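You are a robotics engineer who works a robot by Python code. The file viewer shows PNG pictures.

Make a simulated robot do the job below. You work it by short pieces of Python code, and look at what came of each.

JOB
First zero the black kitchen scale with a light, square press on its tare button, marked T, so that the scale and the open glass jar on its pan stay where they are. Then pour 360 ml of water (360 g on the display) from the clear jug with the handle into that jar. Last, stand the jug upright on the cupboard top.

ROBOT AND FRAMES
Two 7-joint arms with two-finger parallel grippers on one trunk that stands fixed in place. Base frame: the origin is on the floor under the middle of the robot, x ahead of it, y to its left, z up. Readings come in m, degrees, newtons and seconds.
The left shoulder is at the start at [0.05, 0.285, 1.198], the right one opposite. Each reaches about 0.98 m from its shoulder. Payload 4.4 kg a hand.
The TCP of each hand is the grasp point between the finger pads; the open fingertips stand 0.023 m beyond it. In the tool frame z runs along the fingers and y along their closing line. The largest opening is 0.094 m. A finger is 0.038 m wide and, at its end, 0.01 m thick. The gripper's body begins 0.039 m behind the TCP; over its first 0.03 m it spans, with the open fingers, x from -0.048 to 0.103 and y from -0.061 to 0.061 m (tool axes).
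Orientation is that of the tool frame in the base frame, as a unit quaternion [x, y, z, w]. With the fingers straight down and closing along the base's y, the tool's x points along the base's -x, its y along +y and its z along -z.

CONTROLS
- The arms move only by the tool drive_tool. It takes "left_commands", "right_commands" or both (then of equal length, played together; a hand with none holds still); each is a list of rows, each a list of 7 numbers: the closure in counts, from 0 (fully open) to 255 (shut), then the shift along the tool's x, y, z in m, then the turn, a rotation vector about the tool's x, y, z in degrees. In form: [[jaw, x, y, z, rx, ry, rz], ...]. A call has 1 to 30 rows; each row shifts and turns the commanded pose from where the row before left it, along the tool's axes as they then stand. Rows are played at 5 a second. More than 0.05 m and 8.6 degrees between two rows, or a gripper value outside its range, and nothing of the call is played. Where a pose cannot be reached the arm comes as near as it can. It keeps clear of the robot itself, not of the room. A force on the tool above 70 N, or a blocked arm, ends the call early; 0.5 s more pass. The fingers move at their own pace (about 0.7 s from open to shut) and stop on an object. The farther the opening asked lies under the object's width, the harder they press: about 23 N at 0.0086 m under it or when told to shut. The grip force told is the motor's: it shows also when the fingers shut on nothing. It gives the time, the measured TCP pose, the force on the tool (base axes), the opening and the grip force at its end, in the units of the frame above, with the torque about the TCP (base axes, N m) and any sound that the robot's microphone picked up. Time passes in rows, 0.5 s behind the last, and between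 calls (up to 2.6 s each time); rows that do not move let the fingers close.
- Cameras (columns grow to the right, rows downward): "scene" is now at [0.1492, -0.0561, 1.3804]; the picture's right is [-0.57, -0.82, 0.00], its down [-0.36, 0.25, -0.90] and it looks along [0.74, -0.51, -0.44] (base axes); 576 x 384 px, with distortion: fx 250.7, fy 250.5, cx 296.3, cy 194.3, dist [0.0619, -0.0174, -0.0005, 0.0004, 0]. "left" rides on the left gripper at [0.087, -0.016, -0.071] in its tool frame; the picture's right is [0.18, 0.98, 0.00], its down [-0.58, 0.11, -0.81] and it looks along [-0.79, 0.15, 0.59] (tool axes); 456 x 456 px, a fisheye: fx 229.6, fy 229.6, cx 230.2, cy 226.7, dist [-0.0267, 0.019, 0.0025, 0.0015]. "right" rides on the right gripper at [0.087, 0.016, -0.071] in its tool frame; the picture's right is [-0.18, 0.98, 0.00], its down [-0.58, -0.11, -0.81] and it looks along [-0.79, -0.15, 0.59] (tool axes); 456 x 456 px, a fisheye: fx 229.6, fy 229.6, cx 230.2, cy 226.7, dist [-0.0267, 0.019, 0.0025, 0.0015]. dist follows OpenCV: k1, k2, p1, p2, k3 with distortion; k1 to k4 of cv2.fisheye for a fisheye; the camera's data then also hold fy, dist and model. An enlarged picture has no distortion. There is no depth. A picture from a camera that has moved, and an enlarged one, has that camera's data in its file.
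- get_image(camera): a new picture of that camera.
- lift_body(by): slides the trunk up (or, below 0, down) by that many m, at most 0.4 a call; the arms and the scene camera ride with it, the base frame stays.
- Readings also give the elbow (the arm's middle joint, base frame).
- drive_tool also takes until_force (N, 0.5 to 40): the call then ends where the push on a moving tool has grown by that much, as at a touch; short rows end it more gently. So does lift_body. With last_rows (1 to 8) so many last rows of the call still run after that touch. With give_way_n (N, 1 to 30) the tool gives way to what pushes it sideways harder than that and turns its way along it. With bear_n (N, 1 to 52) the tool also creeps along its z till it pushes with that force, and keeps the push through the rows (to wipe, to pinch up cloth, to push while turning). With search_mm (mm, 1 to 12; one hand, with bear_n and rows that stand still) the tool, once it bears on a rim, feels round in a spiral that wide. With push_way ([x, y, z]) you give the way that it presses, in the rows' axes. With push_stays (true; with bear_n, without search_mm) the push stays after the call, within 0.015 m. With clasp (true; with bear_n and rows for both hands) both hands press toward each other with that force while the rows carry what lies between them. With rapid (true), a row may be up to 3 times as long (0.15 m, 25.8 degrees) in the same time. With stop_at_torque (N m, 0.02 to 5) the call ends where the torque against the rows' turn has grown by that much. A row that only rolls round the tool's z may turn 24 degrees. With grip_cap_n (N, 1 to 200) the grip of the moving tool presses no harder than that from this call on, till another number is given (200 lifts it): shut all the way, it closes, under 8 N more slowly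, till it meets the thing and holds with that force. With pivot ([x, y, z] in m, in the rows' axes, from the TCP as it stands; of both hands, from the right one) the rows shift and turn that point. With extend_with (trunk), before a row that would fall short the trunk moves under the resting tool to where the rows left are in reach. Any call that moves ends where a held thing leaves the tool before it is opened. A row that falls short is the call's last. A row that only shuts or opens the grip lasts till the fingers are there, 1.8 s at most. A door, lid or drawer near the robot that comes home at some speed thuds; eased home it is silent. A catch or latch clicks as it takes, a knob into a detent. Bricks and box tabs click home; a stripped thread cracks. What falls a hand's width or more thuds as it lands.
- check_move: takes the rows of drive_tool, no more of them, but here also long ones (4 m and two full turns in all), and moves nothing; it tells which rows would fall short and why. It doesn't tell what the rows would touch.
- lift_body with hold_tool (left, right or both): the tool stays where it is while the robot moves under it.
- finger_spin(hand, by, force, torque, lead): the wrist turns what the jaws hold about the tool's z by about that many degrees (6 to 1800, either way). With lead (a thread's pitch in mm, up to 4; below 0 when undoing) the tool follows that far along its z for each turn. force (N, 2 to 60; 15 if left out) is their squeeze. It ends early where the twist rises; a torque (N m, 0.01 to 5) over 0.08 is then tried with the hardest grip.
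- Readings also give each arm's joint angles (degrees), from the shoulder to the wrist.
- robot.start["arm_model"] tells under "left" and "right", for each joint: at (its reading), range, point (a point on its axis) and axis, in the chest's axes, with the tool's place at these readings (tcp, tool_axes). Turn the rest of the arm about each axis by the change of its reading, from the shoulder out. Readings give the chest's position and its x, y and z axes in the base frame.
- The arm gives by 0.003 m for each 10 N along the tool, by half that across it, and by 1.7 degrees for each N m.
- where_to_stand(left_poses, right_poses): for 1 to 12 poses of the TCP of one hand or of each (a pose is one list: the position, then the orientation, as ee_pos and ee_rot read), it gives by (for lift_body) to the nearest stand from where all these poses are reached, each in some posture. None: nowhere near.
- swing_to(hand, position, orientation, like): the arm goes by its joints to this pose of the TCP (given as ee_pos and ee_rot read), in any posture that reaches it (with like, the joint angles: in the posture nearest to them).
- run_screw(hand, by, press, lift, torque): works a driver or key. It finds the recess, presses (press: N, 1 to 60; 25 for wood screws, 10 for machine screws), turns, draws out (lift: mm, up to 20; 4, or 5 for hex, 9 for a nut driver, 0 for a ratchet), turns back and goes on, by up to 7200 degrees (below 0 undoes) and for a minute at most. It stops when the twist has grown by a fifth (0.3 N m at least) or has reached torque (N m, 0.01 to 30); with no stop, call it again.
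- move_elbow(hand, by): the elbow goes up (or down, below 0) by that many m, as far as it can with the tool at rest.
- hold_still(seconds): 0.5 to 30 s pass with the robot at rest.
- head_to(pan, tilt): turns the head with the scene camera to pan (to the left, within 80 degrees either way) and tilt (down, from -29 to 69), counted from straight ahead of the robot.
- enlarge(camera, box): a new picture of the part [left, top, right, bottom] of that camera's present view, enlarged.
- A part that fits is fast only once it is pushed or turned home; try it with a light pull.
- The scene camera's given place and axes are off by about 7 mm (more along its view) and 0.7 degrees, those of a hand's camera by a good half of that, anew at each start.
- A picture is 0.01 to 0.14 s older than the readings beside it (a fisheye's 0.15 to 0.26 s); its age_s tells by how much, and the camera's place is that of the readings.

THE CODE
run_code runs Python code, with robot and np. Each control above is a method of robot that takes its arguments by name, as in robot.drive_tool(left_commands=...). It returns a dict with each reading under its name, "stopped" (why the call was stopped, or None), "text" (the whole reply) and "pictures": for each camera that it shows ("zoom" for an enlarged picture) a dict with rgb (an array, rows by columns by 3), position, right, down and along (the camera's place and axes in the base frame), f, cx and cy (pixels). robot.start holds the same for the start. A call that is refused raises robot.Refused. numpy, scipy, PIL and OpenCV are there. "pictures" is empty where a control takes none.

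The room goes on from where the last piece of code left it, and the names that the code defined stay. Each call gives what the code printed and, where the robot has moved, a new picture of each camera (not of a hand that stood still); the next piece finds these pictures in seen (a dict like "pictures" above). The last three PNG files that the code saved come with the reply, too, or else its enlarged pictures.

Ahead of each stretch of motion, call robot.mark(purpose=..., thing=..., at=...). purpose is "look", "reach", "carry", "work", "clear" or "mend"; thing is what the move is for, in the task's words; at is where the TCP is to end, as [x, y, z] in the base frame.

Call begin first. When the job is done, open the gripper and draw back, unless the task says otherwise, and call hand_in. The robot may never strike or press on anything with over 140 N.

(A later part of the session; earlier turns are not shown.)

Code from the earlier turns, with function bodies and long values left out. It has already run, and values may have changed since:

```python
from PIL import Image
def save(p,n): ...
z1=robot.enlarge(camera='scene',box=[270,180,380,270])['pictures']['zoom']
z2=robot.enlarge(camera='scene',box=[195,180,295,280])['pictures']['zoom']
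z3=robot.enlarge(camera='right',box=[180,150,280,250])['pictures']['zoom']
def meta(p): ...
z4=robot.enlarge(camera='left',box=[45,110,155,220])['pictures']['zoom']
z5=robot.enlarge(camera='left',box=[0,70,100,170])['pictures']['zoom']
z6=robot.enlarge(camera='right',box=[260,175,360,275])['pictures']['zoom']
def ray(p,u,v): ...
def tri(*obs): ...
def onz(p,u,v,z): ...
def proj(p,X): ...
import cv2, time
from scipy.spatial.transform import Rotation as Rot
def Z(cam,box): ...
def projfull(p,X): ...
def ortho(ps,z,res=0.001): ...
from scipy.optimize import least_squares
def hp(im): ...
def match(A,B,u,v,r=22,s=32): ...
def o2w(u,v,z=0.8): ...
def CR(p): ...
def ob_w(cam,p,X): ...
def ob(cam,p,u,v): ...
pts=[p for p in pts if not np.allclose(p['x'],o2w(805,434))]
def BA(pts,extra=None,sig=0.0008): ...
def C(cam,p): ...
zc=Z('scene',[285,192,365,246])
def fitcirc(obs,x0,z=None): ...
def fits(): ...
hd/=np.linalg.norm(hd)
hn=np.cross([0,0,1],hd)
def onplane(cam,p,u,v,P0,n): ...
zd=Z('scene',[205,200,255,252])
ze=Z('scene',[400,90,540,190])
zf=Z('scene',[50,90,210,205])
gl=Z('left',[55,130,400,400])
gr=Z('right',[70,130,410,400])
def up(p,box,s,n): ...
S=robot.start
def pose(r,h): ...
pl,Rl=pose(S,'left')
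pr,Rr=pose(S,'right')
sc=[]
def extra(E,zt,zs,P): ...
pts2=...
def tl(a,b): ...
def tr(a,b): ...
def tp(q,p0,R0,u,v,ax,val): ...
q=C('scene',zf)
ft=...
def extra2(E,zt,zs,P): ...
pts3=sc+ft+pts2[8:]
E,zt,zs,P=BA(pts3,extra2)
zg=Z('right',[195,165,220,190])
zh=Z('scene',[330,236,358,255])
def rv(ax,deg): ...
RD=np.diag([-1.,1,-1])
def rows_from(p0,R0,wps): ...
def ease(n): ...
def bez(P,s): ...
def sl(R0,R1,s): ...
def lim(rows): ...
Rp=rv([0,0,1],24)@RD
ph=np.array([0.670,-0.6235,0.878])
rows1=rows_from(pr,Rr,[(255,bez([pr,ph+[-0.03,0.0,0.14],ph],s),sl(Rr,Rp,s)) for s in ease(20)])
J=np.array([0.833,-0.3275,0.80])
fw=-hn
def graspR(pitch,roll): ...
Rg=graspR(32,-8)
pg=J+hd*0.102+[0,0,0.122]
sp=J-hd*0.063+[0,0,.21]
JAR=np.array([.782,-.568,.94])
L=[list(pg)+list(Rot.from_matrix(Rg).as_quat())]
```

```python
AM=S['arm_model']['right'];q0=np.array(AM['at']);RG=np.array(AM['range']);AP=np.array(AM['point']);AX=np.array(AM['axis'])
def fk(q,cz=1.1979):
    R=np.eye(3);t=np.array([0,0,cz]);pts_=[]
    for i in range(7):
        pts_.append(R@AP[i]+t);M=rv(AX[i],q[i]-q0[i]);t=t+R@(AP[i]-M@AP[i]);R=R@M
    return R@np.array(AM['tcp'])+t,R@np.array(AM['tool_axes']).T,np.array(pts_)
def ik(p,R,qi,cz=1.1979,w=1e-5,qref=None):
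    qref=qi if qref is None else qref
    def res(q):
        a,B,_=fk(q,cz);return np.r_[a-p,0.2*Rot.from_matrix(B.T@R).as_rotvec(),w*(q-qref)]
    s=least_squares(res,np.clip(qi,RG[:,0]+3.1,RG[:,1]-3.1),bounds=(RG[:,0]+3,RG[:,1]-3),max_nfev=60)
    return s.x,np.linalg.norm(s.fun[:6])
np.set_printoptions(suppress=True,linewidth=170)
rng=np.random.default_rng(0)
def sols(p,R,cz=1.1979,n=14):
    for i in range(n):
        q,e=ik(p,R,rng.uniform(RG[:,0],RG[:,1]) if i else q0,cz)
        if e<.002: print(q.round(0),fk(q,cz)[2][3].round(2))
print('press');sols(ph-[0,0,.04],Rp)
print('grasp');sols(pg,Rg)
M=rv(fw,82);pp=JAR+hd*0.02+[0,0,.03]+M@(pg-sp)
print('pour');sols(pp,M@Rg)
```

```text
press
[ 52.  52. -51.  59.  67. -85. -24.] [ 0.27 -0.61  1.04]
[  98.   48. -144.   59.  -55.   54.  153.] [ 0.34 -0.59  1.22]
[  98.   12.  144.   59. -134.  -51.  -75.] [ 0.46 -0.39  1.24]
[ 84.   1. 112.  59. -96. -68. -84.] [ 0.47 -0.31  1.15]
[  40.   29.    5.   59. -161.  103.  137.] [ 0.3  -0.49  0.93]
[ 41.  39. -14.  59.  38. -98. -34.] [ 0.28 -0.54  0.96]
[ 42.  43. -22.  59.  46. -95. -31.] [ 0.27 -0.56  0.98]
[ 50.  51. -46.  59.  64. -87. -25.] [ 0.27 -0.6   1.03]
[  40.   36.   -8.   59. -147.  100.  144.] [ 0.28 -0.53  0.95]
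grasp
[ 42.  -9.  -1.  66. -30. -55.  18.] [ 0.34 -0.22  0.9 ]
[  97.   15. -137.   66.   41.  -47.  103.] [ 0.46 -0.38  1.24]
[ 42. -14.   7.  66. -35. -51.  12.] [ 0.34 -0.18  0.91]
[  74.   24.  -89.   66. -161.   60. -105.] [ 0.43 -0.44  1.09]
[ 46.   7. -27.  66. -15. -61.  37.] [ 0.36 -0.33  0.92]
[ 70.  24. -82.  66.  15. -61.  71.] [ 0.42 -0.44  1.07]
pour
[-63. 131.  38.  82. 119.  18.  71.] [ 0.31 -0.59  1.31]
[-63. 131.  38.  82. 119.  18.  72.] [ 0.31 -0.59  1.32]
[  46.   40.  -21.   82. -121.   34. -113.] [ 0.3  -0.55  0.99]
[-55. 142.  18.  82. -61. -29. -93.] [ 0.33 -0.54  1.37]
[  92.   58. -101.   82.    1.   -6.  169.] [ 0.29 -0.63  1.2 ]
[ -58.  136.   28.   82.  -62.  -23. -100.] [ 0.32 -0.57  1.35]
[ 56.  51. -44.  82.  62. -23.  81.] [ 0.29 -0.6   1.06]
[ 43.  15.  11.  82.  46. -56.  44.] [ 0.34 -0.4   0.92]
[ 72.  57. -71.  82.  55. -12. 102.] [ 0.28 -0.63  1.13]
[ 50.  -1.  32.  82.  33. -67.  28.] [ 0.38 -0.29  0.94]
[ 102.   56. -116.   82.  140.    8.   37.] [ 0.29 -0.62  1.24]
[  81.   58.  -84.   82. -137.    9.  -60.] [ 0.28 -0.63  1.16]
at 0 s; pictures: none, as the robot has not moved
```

```python
zi=Z('scene',[340,240,576,384]);save(zi,'zi.png')
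pa=np.array([0.655,-0.6235,0.985])
qa,e=ik(pa,Rp,np.array([55.,54,-52,65,70,-88,-22]));print(qa.round(1),e)
for s in np.linspace(0,1,11):
    a,B,K=fk(q0+(qa-q0)*s);print(round(s,1),a.round(3),B[:,2].round(2),K[3].round(2),K[5].round(2))
```

```text
[ 61.   58.8 -50.2  69.9  71.2 -98.  -19.4] 3.0912813544784255e-07
0.0 [ 0.35  -0.475  1.245] [ 0. -0. -1.] [-0.01 -0.64  1.42] [ 0.35 -0.47  1.41]
0.1 [ 0.376 -0.52   1.241] [ 0.07  0.04 -1.  ] [-0.01 -0.66  1.37] [ 0.36 -0.53  1.4 ]
0.2 [ 0.4   -0.563  1.228] [ 0.12  0.08 -0.99] [-0.   -0.68  1.33] [ 0.38 -0.58  1.39]
0.3 [ 0.425 -0.601  1.206] [ 0.16  0.1  -0.98] [ 0.01 -0.69  1.29] [ 0.4  -0.62  1.36]
0.4 [ 0.452 -0.632  1.177] [ 0.17  0.12 -0.98] [ 0.04 -0.7   1.24] [ 0.42 -0.65  1.33]
0.5 [ 0.482 -0.654  1.142] [ 0.17  0.13 -0.98] [ 0.07 -0.71  1.21] [ 0.45 -0.67  1.3 ]
0.6 [ 0.513 -0.666  1.106] [ 0.15  0.13 -0.98] [ 0.1  -0.7   1.17] [ 0.49 -0.69  1.26]
0.7 [ 0.547 -0.668  1.069] [ 0.13  0.12 -0.99] [ 0.14 -0.69  1.15] [ 0.53 -0.69  1.23]
0.8 [ 0.583 -0.661  1.036] [ 0.09  0.1  -0.99] [ 0.17 -0.68  1.12] [ 0.57 -0.68  1.2 ]
0.9 [ 0.619 -0.645  1.007] [ 0.04  0.06 -1.  ] [ 0.22 -0.66  1.11] [ 0.61 -0.65  1.17]
1.0 [ 0.655 -0.624  0.985] [ 0.  0. -1.] [ 0.26 -0.64  1.1 ] [ 0.66 -0.62  1.15]
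at 0 s; pictures: zi.png
```

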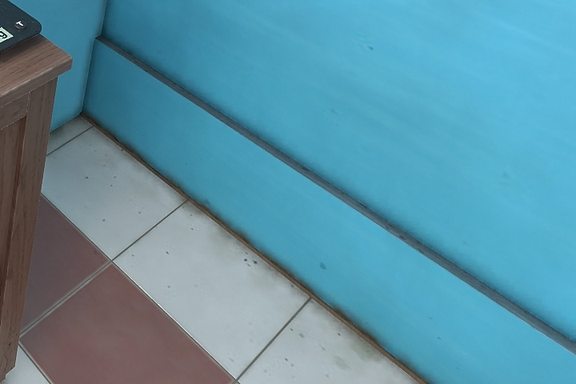

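```python
print(onz(C('scene',zi),310,298,0))
robot.mark(purpose='reach',thing='tare button of the scale',at=[0.672,-0.623,0.86])
r=robot.swing_to(hand='right',position=[float(a) for a in pa],orientation=[float(a) for a in Rot.from_matrix(Rp).as_quat()],like=[float(a) for a in qa])
print(r['text'])
```

```text
[ 0.3816 -1.2881  0.    ]
time_s: 3.3
left_ee_pos: [0.5852, -0.0667, 1.2356]
left_ee_rot: [0.0, 1.0, 0.0, 0.001]
left_ft_force: [0.0, 0.5, -1.3]
left_moment: [0.02, 0.01, 0.01]
left_grip_width: 0.0939
left_gripper_force: 0.1
left_joint angles: [93.0, 1.3, -64.9, 75.8, 86.6, -115.2, 74.4]
left_elbow: [0.47, 0.2752, 1.2296]
right_ee_pos: [0.6553, -0.6239, 0.9857]
right_ee_rot: [-0.209, 0.978, 0.001, -0.001]
right_ft_force: [0.2, 0.0, 0.0]
right_moment: [-0.01, -0.01, 0.03]
right_grip_width: 0.0938
right_gripper_force: 0.0
right_joint angles: [59.6, 58.1, -47.5, 69.7, 69.8, -99.0, -20.0]
right_elbow: [0.258, -0.6364, 1.0914]
trunk travel left (down, up): [-0.278, 0.286]
chest position: [-0.0001, -0.0003, 1.1979]
chest axes: [[1.0, 0.0001, 0.0002], [-0.0001, 1.0, 0.0], [-0.0002, 0.0, 1.0]]
head pan, tilt: [-34.4, 26.1]
at 3 s; pictures: scene, right
```

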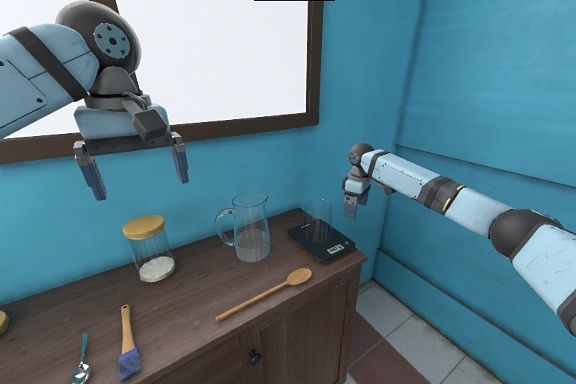

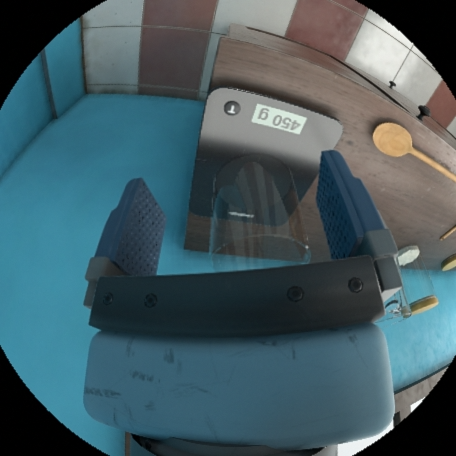

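```python
rA=r
y1=Z('right',[210,70,320,180]);save(y1,'y1.png')
y2=Z('right',[180,140,330,290]);save(y2,'y2.png')
y3=Z('scene',[295,150,405,226]);save(y3,'y3.png')
print(proj(C('right',y1),P[-1]))
```

```text
[ 93.18575546 219.39222492]
at 3 s; pictures: y1.png, y2.png, y3.png
```

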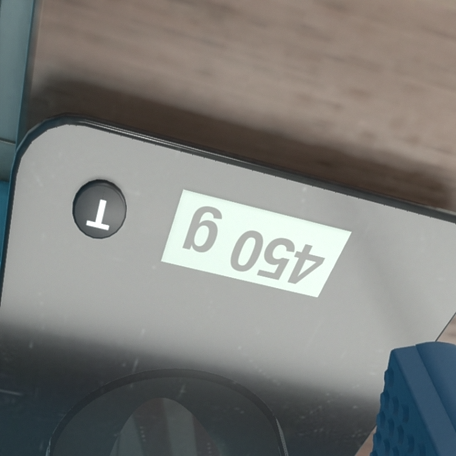

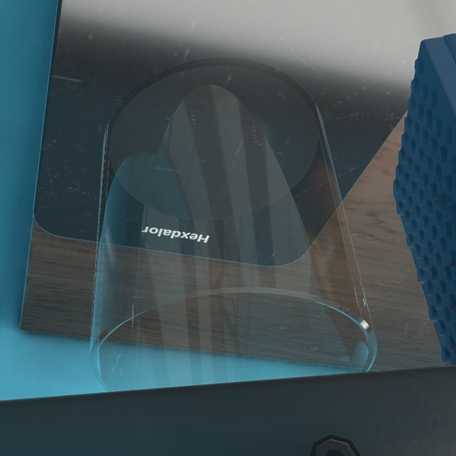

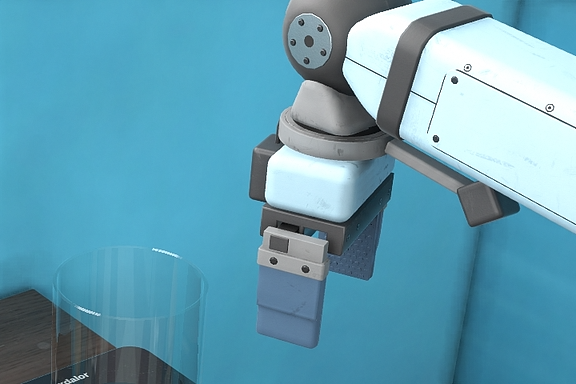

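```python
pA,RA=pose(rA,'right')
def mk(x,sig,*o,kind='f'): return dict(kind=kind,sig=sig,x=np.array(x,float),obs=[ob(*a) for a in o])
new=[mk([.66,-.595,.82],.001,('scene',zh,290,227),('right',zg,251,180),('right',y1,184,190),kind='scale'),
 mk([.68,-.595,.82],.001,('scene',zh,214,171),('right',zg,267,229),('right',y1,161.5,261),kind='scale'),
 mk([.66,-.535,.82],.001,('scene',zh,80,329),('right',zg,410,156),('right',y1,351.5,231.5),kind='scale'),
 mk([.68,-.535,.82],.001,('scene',zh,5,268),('right',zg,421,205),('right',y1,318,297),kind='scale'),
 mk([1.01,-.65,.80],.0015,('scene',z1,177,117),('right',y2,22,328),('left',z4,87,300)),
 mk([.674,-.622,.82],.001,('scene',zh,336,152),('right',zg,196,219),('right',y1,100,214),('left',z5,125,282))]
f9=mk(pA+RA@[.019,-.047,.022],.0015,('scene',y3,369,279))
def extra3(E,zt,zs,P):
    r=extra(E,zt,zs,P)
    D=np.array([(X-f['x'])@(Rr if f['h']=='r' else Rl) for f,X in zip(ft,P[8:16])]);m=D[:,2].mean();D[:,2]-=m
    r+=list(D.ravel()/0.001)+[m/0.002]
    r+=list(((P[16]-pA)@RA-(P[9]-pr)@Rr)/0.001)
    return r
pts4=sc+ft+[f9]+pts2[8:-1]+new
E,zt,zs,P=BA(pts4,extra3);print(P[-7:].round(4),(P[9]-pr)@Rr)
fits()
print('jar rim',fitcirc([('scene',zc,[(130,102),(350,102),(240,48),(240,151),(180,139),(292,58)]),('right',y2,[(90,358),(130,313),(240,288),(330,305),(378,348)])],[.78,-.56,.05,.95]))
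print('grey box',[tp(C('scene',y3),pA,RA,u,v,0,-.046) for u,v in [(254,150),(250,192)]])
```

```text
cost 46.68484506828163 zt 0.8007056131438979 0.0017812482009274123 zs 0.8186374903907382 last pt sd [0.00075606 0.00046353 0.00194049]
scene [-7.3 -1.4 16.6] [-0.01 -0.3  -0.27]
left [-0.9 -0.7  5.2] [ 0.03 -0.43  0.6 ]
right [-2.   0.9  1.3] [-0.05 -0.29  0.07]
[[ 0.8187 -0.3891  1.0094]
 [ 0.66   -0.5952  0.8186]
 [ 0.6839 -0.5952  0.8187]
 [ 0.6595 -0.5353  0.8187]
 [ 0.6835 -0.535   0.8188]
 [ 1.0144 -0.6467  0.7999]
 [ 0.6727 -0.6202  0.8205]] [ 0.01820768 -0.04748947  0.02035148]
jar rim (array([ 0.7777, -0.566 ,  0.0547,  0.9403]), 0.0035)
jar base (array([ 0.78  , -0.5673,  0.0556,  0.82  ]), 0.001)
jug rim (array([ 0.8332, -0.3276,  0.0492,  1.0106]), 0.0005)
water (array([ 0.8328, -0.329 ,  0.0558,  0.8617]), 0.0008)
jug base (array([ 0.8342, -0.3289,  0.0545,  0.8   ]), 0.0012)
jar rim (array([ 0.7761, -0.5654,  0.0542,  0.9426]), 0.0011)
grey box [array([-0.046 ,  0.0165, -0.0815]), array([-0.046 ,  0.0169, -0.0528])]
at 3 s; pictures: none, as the robot has not moved
```

```python
def brief(r):
    print('t',r['time_s'],'stopped',r['stopped'],'pos',r['right_ee_pos'],'rot',r['right_ee_rot'],'F',r['right_ft_force'],'M',r['right_moment'],'w',r['right_grip_width'],r['right_gripper_force'],'q',r['right_joint angles'],'chest',r['chest position'][2])
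    for l in r['text'].split('\n'):
        if not l.startswith(('left_','right_','time_s','trunk','chest','head','at ')): print('  >',l)
ph=np.array([0.6715,-0.6205,0.8535])
robot.mark(purpose='reach',thing='tare button of the scale',at=[float(a) for a in ph])
r=robot.drive_tool(right_commands=rows_from(pA,RA,[(255,bez([pA,ph+[0,0,.05],ph],s),sl(RA,Rp,s)) for s in ease(9)]))
brief(r)
y4=Z('scene',[310,205,385,260]);save(y4,'y4.png')
y5=Z('right',[180,110,330,260]);save(y5,'y5.png')
```

```text
t 5.5 stopped None pos [0.6704, -0.6194, 0.8528] rot [-0.209, 0.978, -0.002, 0.002] F [-0.7, -0.2, -0.1] M [0.02, 0.0, 0.01] w 0.0 18.6 q [53.0, 52.5, -50.7, 60.5, 67.1, -86.2, -23.0] chest 1.1978
  > right joints allow a turn about the tool's z of: [200.0, -150.0]
at 5 s; pictures: scene, right, y4.png, y5.png
```

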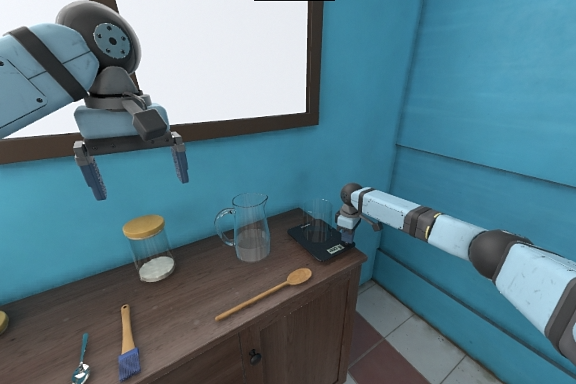

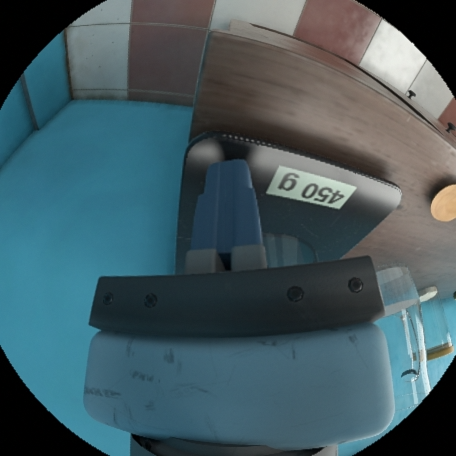

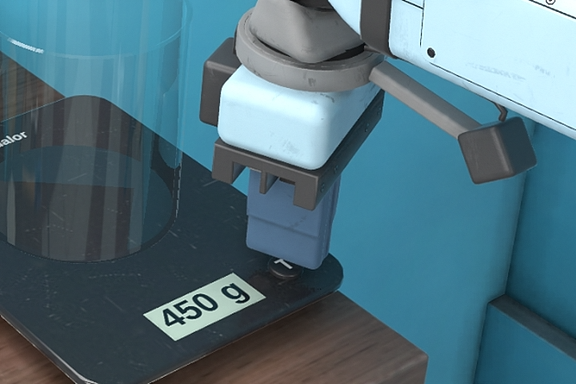

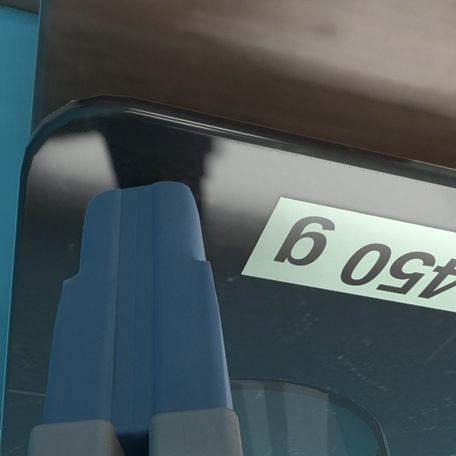

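```python
rB=r
robot.mark(purpose='work',thing='tare button of the scale',at=[0.6715,-0.6205,0.842])
rows=[[255,0,0,.002,0,0,0]]*2+[[255,0,0,.0008,0,0,0]]*17+[[255,0,0,-.008,0,0,0],[255,0,0,-.015,0,0,0]]
r=robot.drive_tool(right_commands=rows,until_force=3,last_rows=2)
brief(r)
y6=Z('scene',[290,200,380,265]);save(y6,'y6.png')
```

```text
t 9.4 stopped None pos [0.6697, -0.621, 0.8638] rot [-0.209, 0.978, -0.002, 0.002] F [-0.1, 0.0, -0.9] M [0.03, -0.03, -0.01] w 0.0 18.3 q [53.4, 52.9, -50.2, 61.1, 67.1, -87.3, -22.9] chest 1.1978
  > right joints allow a turn about the tool's z of: [200.0, -150.0]
  > a touch in row 13; it went on from row 20
  > heard: click
at 9 s; pictures: scene, right, y6.png
```

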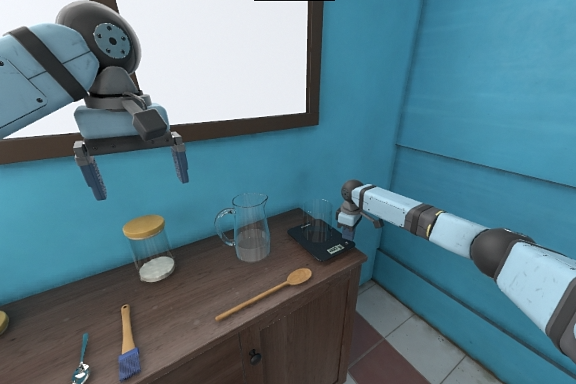

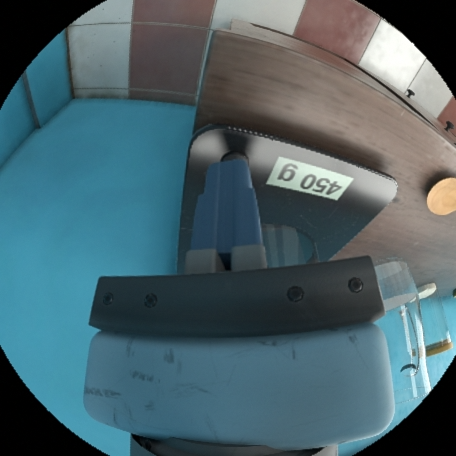

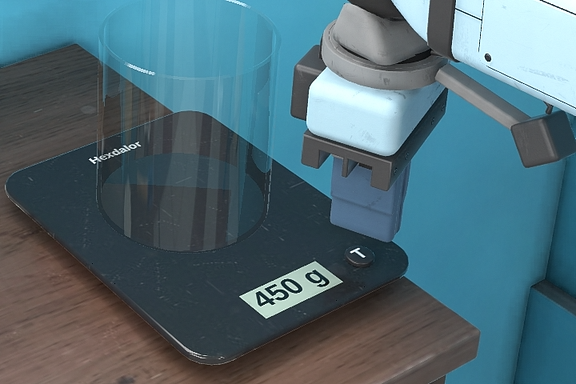

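```python
r=robot.hold_still(seconds=1.0);brief(r)
y6=Z('scene',[290,200,380,265]);save(y6,'y6.png')
```

```text
t 10.4 stopped None pos [0.6698, -0.6207, 0.864] rot [-0.209, 0.978, -0.002, 0.002] F [-0.1, -1.2, -0.3] M [0.02, -0.01, 0.0] w 0.0 17.8 q [53.5, 52.9, -50.2, 61.2, 67.1, -87.3, -22.9] chest 1.1978
at 10 s; pictures: scene, y6.png
```

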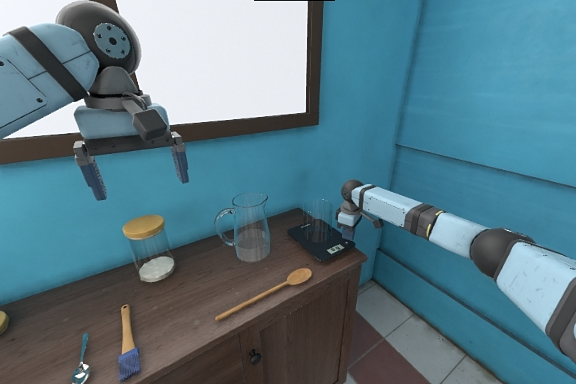

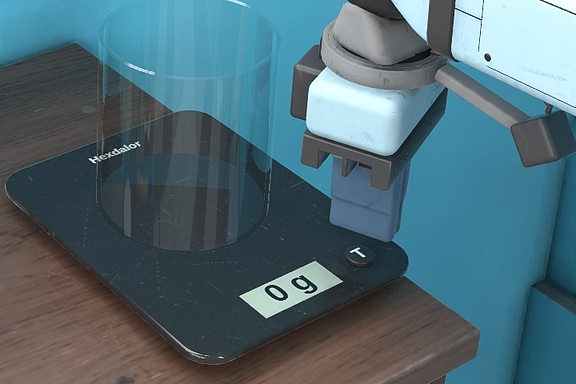

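```python
J=np.array([0.8332,-0.328,0.8005]);sp=np.array([0.8187,-0.3891,1.0096])
hd=(J-sp)*[1,1,0];hd/=np.linalg.norm(hd);hn=np.cross([0,0,1],hd);fw=-hn;print(hd)
for nm,L in dict(outer=[(305,57),(270,57),(240,66),(210,88),(187,118),(175,150),(174,185),(184,225),(203,262),(228,297),(255,322),(290,338)],inner=[(305,101),(270,100),(245,108),(222,130),(210,160),(212,195),(226,230),(248,262),(275,287)]).items():
    print(nm,[(round(float((X-J)@hd),3),round(float(X[2]-J[2]),3)) for X in [onplane('scene',zd,u,v,J,hn) for u,v in L]])
def box(x,y,z,n=5):
    return np.stack(np.meshgrid(np.linspace(*x,n),np.linspace(*y,n),np.linspace(*z,n)),-1).reshape(-1,3)
def cloud(w):
    c=[box((-.027,.027),(-.047,.047),(-.06,-.039)),box((-.027,.027),(-.052,.052),(-.092,-.06)),box((-.048,-.027),(-.022,.022),(-.085,-.05)),box((-.04,.04),(-.04,.04),(-.2,-.092)),box((.07,.105),(0,.035),(-.095,-.055))]
    for s in(1,-1): c+=[box((-.019,.019),(s*w/2,s*(w/2+.01)),(0,.023)),box((-.02,.02),(s*w/2,s*(w/2+.014)),(-.05,0))]
    return np.vstack(c)
JAR=np.array([.778,-.566,.942])
PH=[0,.017,.036,.06,.079,.093,.119,.134,.157,.175,.19,.21];PR=[.054,.057,.058,.059,.058,.0565,.054,.052,.049,.047,.0478,.05]
def dcyl(X,c,r,z0,z1):
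    a=np.linalg.norm(X[:,:2]-c[:2],axis=1)-r;b=np.maximum(X[:,2]-z1,z0-X[:,2])
    return np.where((a<0)&(b<0),np.maximum(a,b),np.hypot(np.maximum(a,0),np.maximum(b,0))).min()
def clear(j,p,R):
    X=p+cloud(.094*(1-j/255))@R.T
    return np.round([dcyl(X,JAR,.056,.8,.943),dcyl(X,J,np.interp(X[:,2]-J[2],PH,PR),.8,1.012),X[:,2].min()-.823],3)
Rg=graspR(32,-7);pg=J+hd*0.102+[0,0,0.124]
pre=pg-0.085*Rg[:,2];p0,R0=pose(r,'right')
W=[(255-125*min(1,s*1.5),bez([p0,[.63,-.63,1.02],pg-0.24*Rg[:,2],pre],s),sl(R0,Rg,s)) for s in ease(22)]
rows2=rows_from(p0,R0,W);print(lim(rows2),pre)
print(np.array([clear(*w) for w in W]).T);print(clear(130,pg,Rg))
print(robot.check_move(right_commands=rows2+[[130,0,0,.0425,0,0,0]]*2)['text'])
```

```text
[ 0.23090284  0.97297681 -0.        ]
outer [(0.051, 0.191), (0.065, 0.194), (0.078, 0.192), (0.091, 0.184), (0.102, 0.172), (0.108, 0.158), (0.111, 0.141), (0.11, 0.12), (0.105, 0.1), (0.097, 0.079), (0.087, 0.063), (0.073, 0.05)]
inner [(0.053, 0.17), (0.068, 0.173), (0.078, 0.172), (0.089, 0.163), (0.095, 0.15), (0.097, 0.132), (0.093, 0.113), (0.086, 0.095), (0.076, 0.079)]
(np.float64(0.0459), np.float64(4.51)) [ 0.78788346 -0.20677091  0.96920739]
[[0.018 0.021 0.024 0.029 0.043 0.044 0.04  0.044 0.061 0.087 0.118 0.151 0.182 0.209 0.233 0.25  0.261 0.267 0.269 0.268 0.267 0.266]
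 [0.23  0.232 0.234 0.233 0.226 0.217 0.198 0.177 0.155 0.129 0.101 0.082 0.068 0.056 0.052 0.051 0.052 0.051 0.048 0.044 0.041 0.039]
 [0.021 0.028 0.04  0.054 0.07  0.087 0.103 0.118 0.132 0.142 0.15  0.154 0.156 0.154 0.147 0.135 0.122 0.11  0.099 0.09  0.085 0.082]]
[0.247 0.009 0.038]
every row is in reach
at 10 s; pictures: scene
```

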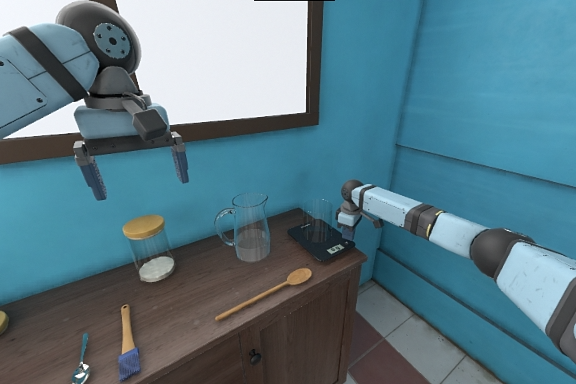

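```python
dl=min(np.linalg.norm(p-0.162*R[:,2]-np.array([.585,-.12,1.21])) for j,p,R in W);print('wrist to left fingertip',dl)
assert dl>0.12
robot.mark(purpose='reach',thing='handle of the clear jug',at=[float(a) for a in pg])
r=robot.drive_tool(right_commands=rows2);brief(r);rC=r
w1=Z('right',[60,60,330,300]);save(w1,'w1.png')
w2=Z('scene',[180,170,300,270]);save(w2,'w2.png')
```

```text
wrist to left fingertip 0.1297229474187624
t 15.0 stopped None pos [0.7907, -0.2072, 0.9715] rot [0.073, 0.872, -0.111, 0.472] F [-0.5, 0.4, 0.1] M [0.01, 0.01, 0.01] w 0.0468 0.2 q [56.3, 24.3, -57.9, 83.5, 4.6, -75.8, 58.6] chest 1.1997
  > right joints allow a turn about the tool's z of: [160.0, -280.0]
at 15 s; pictures: scene, right, w1.png, w2.png
```

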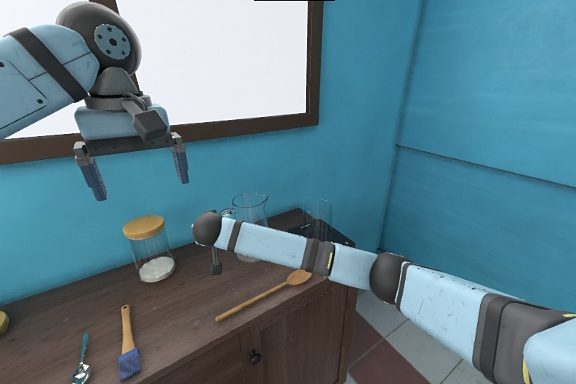

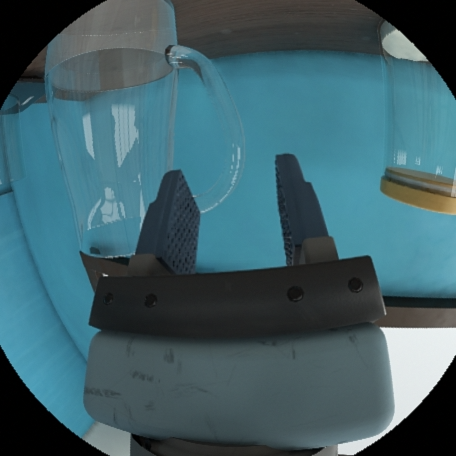

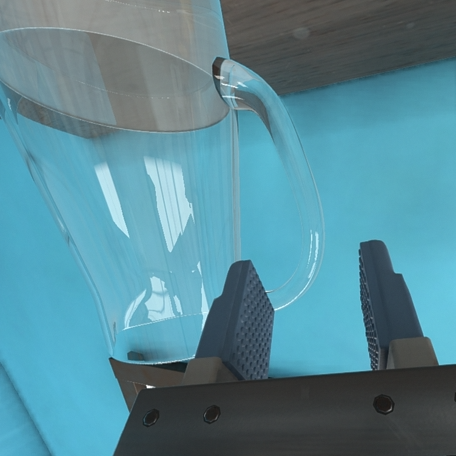

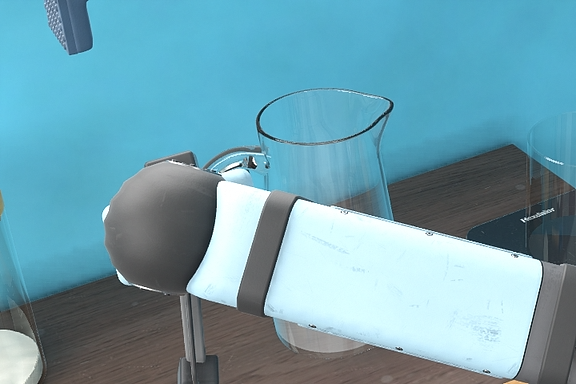

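```python
for nm,L in dict(outer=[(232,60),(260,78),(283,105),(303,148),(318,190),(324,235),(319,270),(300,297),(275,311)],inner=[(255,110),(272,140),(290,180),(300,220),(299,255),(288,280),(272,292)]).items():
    print(nm,[(round(float((X-J)@hd),3),round(float(X[2]-J[2]),3)) for X in [onplane('right',w1,u,v,J,hn) for u,v in L]])
w3=Z('right',[130,35,280,225])
def over(p,cam,curves,n,s=2):
    im=cv2.resize(np.asarray(p['rgb']).astype(np.uint8),None,fx=s,fy=s,interpolation=cv2.INTER_CUBIC)
    for X in curves:
        for u,v in proj(C(cam,p),np.atleast_2d(X)): cv2.circle(im,(int((u+.5)*s),int((v+.5)*s)),2,(255,0,0),-1)
    Image.fromarray(im).save(n)
def circ(c,r,z,n=40): a=np.linspace(0,2*np.pi,n,endpoint=False);return np.c_[c[0]+r*np.cos(a),c[1]+r*np.sin(a),np.full(n,z)]
HC=np.array([(0.052,0.181),(0.066,0.184),(0.08,0.181),(0.093,0.17),(0.102,0.152),(0.104,0.135),(0.102,0.117),(0.096,0.098),(0.087,0.079),(0.075,0.066),(0.06,0.06)])
over(w1,'right',[J+np.outer(HC[:,0],hd)+np.outer(HC[:,1],[0,0,1]),circ(J,.0558,.8617),circ(J,.0492,1.0106)],'w1o.png')
save(w3,'w3.png')
```

```text
outer [(0.06, 0.049), (0.074, 0.058), (0.086, 0.071), (0.097, 0.092), (0.106, 0.114), (0.109, 0.141), (0.105, 0.164), (0.091, 0.183), (0.072, 0.194)]
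inner [(0.07, 0.072), (0.079, 0.087), (0.088, 0.108), (0.094, 0.131), (0.092, 0.153), (0.083, 0.17), (0.071, 0.179)]
at 15 s; pictures: w1o.png, w3.png
```

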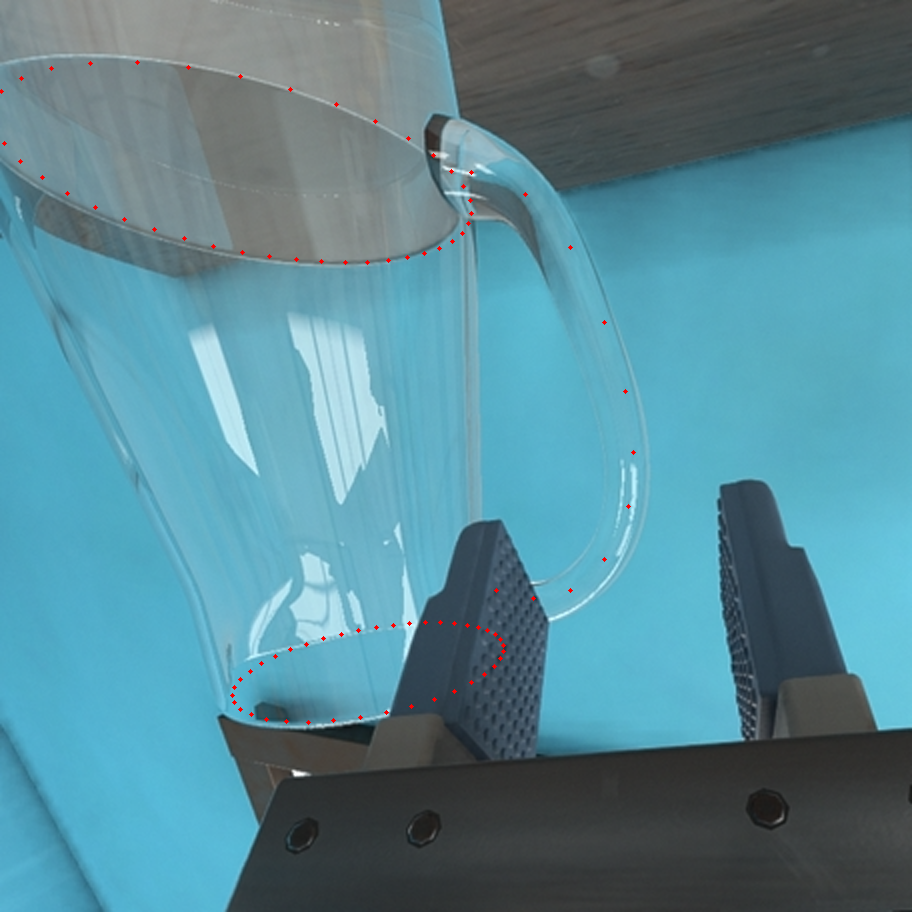

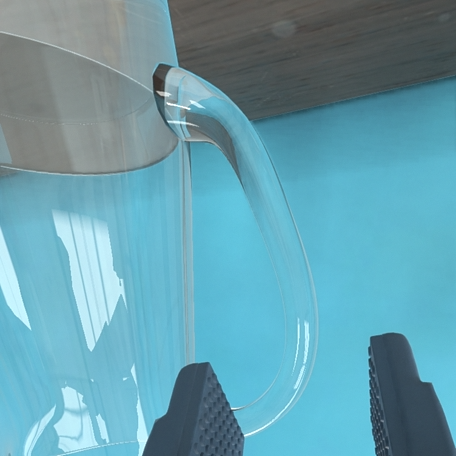

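```python
Rg=graspR(32,-9);pg=J+hd*0.0995+[0,0,0.124]
print(clear(147,pg,Rg))
p0,R0=pose(r,'right')
W=[(147,bez([p0,pg-0.05*Rg[:,2],pg],s),sl(R0,Rg,min(1,2*s))) for s in ease(9)]
robot.mark(purpose='reach',thing='handle of the clear jug',at=[float(a) for a in pg])
r=robot.drive_tool(right_commands=rows_from(p0,R0,W));brief(r);print(pg)
w4=Z('right',[130,60,320,270]);save(w4,'w4.png')
```

```text
[0.245 0.01  0.037]
t 17.3 stopped None pos [0.8572, -0.2316, 0.9228] rot [0.066, 0.871, -0.123, 0.471] F [0.0, 0.5, -0.4] M [0.02, -0.01, 0.0] w 0.0401 0.1 q [58.4, 20.1, -59.2, 66.1, 3.8, -63.3, 57.1] chest 1.198
  > right joints allow a turn about the tool's z of: [160.0, -280.0]
[ 0.85617483 -0.23118881  0.9245    ]
at 17 s; pictures: scene, right, w4.png
```

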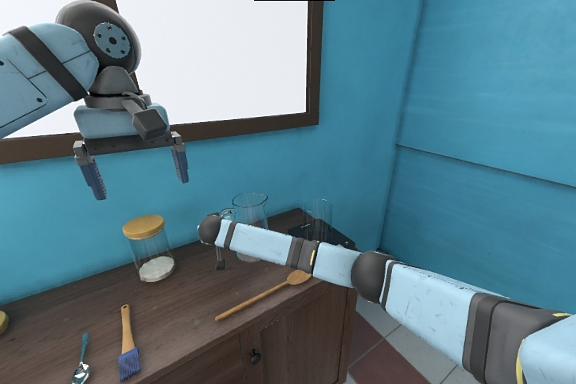

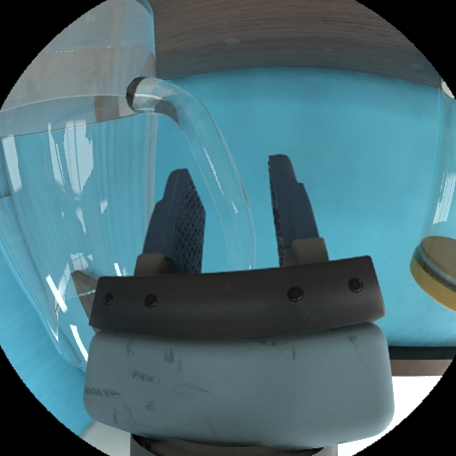

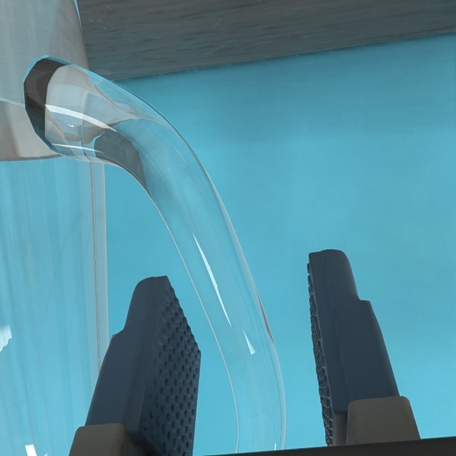

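```python
rD=r;pD,RDD=pose(r,'right')
X,e=tri((C('right',w3),158,65),(C('right',w4),40,57));print(X,e,(X-J)@hd,(X-J)@fw)
X,e=tri((C('right',w3),183,139),(C('right',w4),60,154));print(X,e,(X-J)@hd,(X-J)@fw)
HC=np.array([(0.052,0.182),(0.066,0.186),(0.08,0.182),(0.092,0.17),(0.100,0.152),(0.102,0.135),(0.099,0.117),(0.092,0.098),(0.083,0.079),(0.072,0.065),(0.058,0.06)])
HW=J+np.outer(HC[:,0],hd)+np.outer(HC[:,1],[0,0,1])
over(w4,'right',[HW],'w4o.png')
print(((HW-pD)@RDD).round(3))
ref_full=seen['right']
```

```text
[ 0.8373 -0.2734  0.8525] [0.0005, 0.0005] 0.05407123559329123 -0.008618090357776453
[ 0.8351 -0.2676  0.8731] [0.0022, 0.0022] 0.05920651484563458 -0.01209787583973536
[[-0.043 -0.056 -0.028]
 [-0.048 -0.043 -0.032]
 [-0.047 -0.028 -0.031]
 [-0.038 -0.015 -0.025]
 [-0.024 -0.004 -0.017]
 [-0.01   0.001 -0.008]
 [ 0.005  0.     0.002]
 [ 0.022 -0.004  0.012]
 [ 0.039 -0.01   0.023]
 [ 0.052 -0.018  0.031]
 [ 0.058 -0.031  0.035]]
at 17 s; pictures: w4o.png
```

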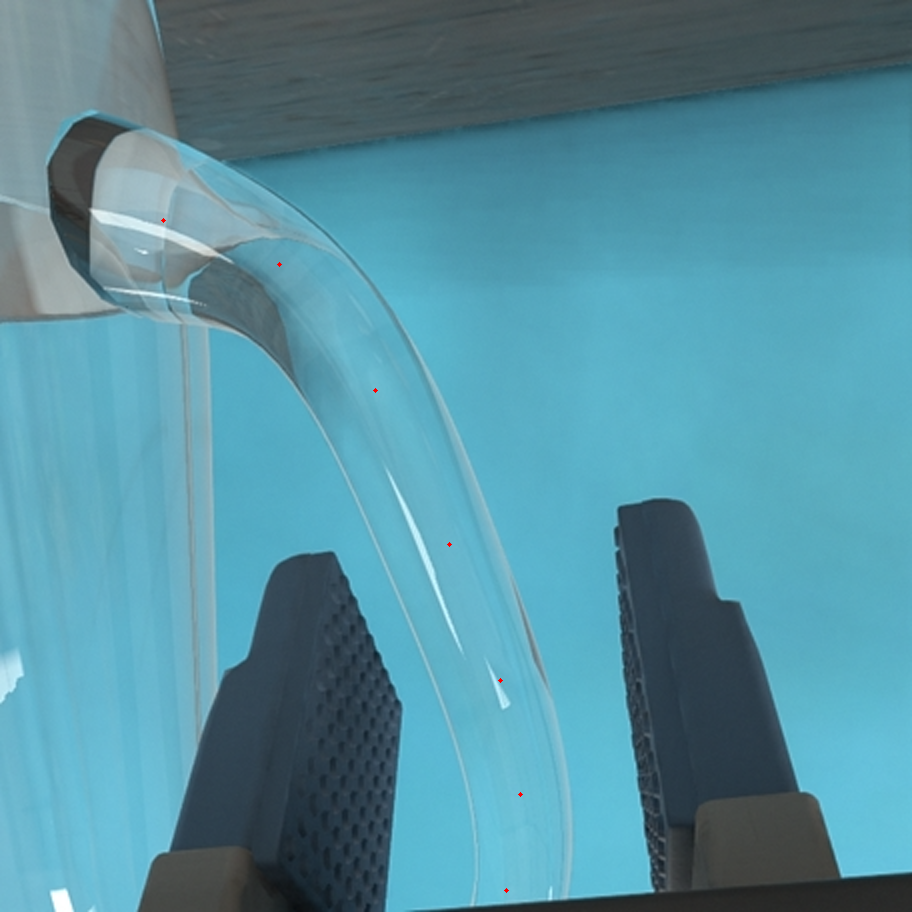

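```python
r=robot.drive_tool(right_commands=[[190,0,-.001,0,0,0,0],[255,0,0,0,0,0,0],[255,0,0,0,0,0,0]]);brief(r);rE=r
v0=Z('right',[0,10,260,270]);save(v0,'v0.png')
s0=Z('scene',[195,170,300,240]);save(s0,'s0.png')
l0=Z('left',[45,110,155,220]);save(l0,'l0.png')
```

```text
t 18.1 stopped None pos [0.8574, -0.2318, 0.9233] rot [0.067, 0.87, -0.119, 0.473] F [0.4, 1.6, 0.7] M [0.21, -0.07, 0.01] w 0.0184 23.1 q [58.3, 20.2, -59.0, 66.2, 3.8, -63.1, 57.2] chest 1.198
  > right joints allow a turn about the tool's z of: [160.0, -280.0]
at 18 s; pictures: scene, right, v0.png, s0.png, l0.png
```

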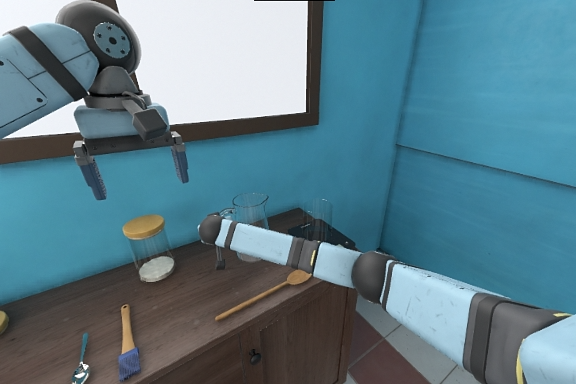

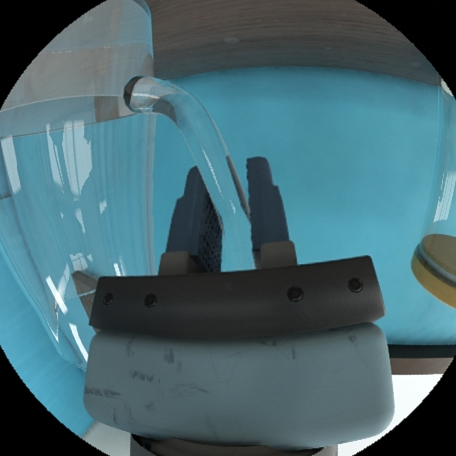

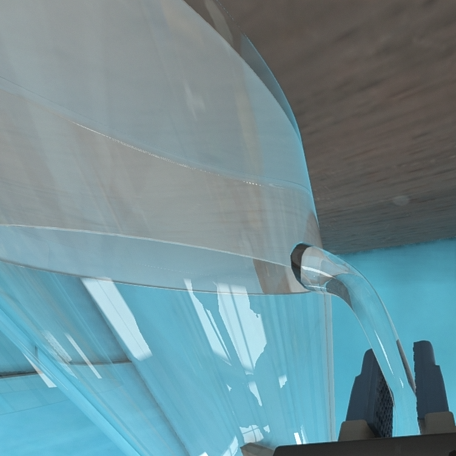

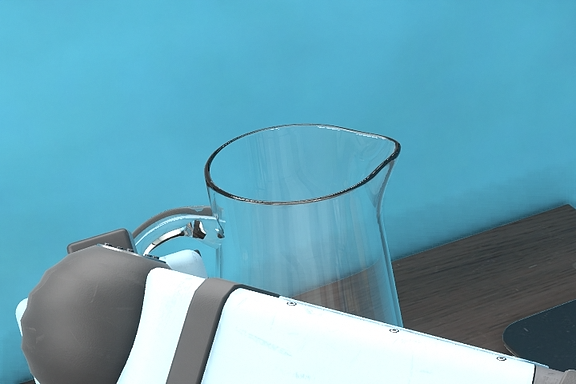

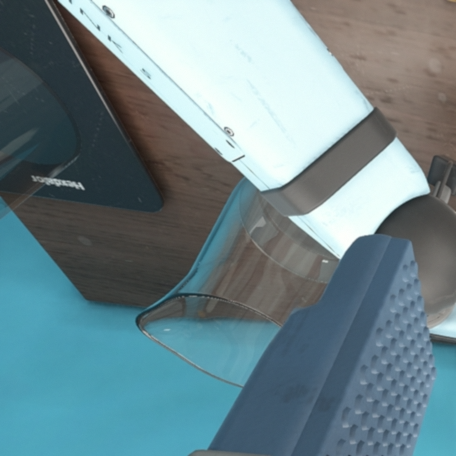

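```python
pE,RE=pose(rE,'right')
robot.mark(purpose='carry',thing='clear jug',at=[0.815,-0.38,1.05])
W=[(255,pE+np.array([0,0,.03])*s,RE) for s in list(ease(7))+[1,1]]
r=robot.drive_tool(right_commands=rows_from(pE,RE,W));brief(r);rF=r
v1=Z('right',[0,10,260,270]);save(v1,'v1.png')
s1=Z('scene',[195,170,300,240]);save(s1,'s1.png')
s2=Z('scene',[190,170,340,280]);save(s2,'s2.png')
```

```text
t 20.7 stopped None pos [0.8571, -0.2326, 0.953] rot [0.065, 0.87, -0.122, 0.474] F [-0.2, -0.2, -13.1] M [0.97, -0.63, 0.02] w 0.0208 23.0 q [60.0, 20.9, -58.5, 68.6, 5.3, -65.8, 55.4] chest 1.1962
  > right joints allow a turn about the tool's z of: [160.0, -270.0]
at 21 s; pictures: scene, right, v1.png, s1.png, s2.png
```

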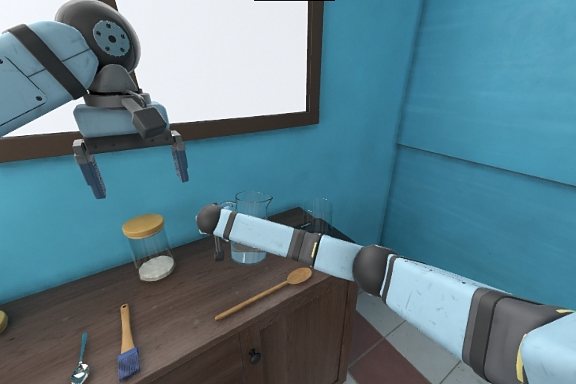

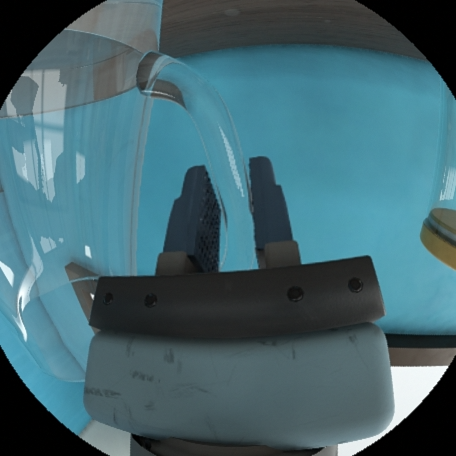

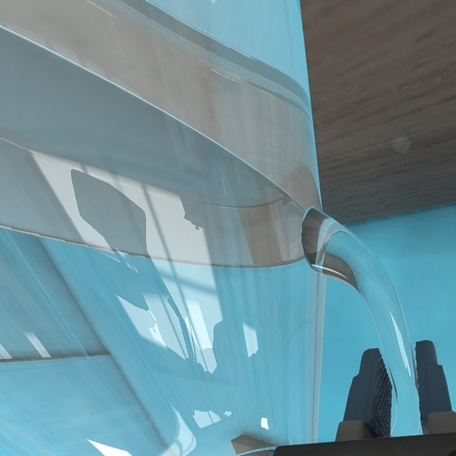

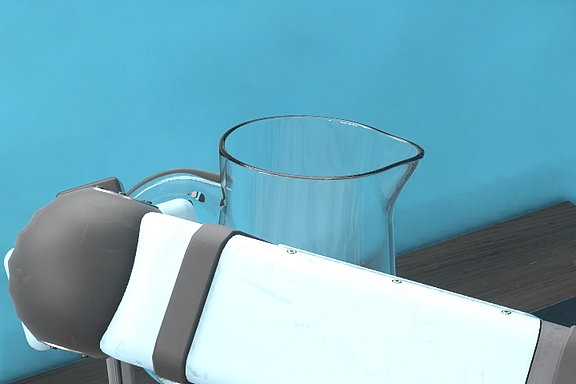

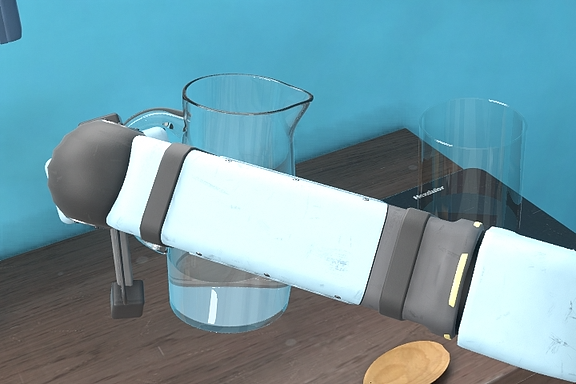

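```python
l1=Z('left',[40,95,155,210]);save(l1,'l1.png')
v2=Z('right',[0,200,200,400]);save(v2,'v2.png')
v3=Z('right',[120,40,330,280]);save(v3,'v3.png')
```

```text
at 21 s; pictures: l1.png, v2.png, v3.png
```

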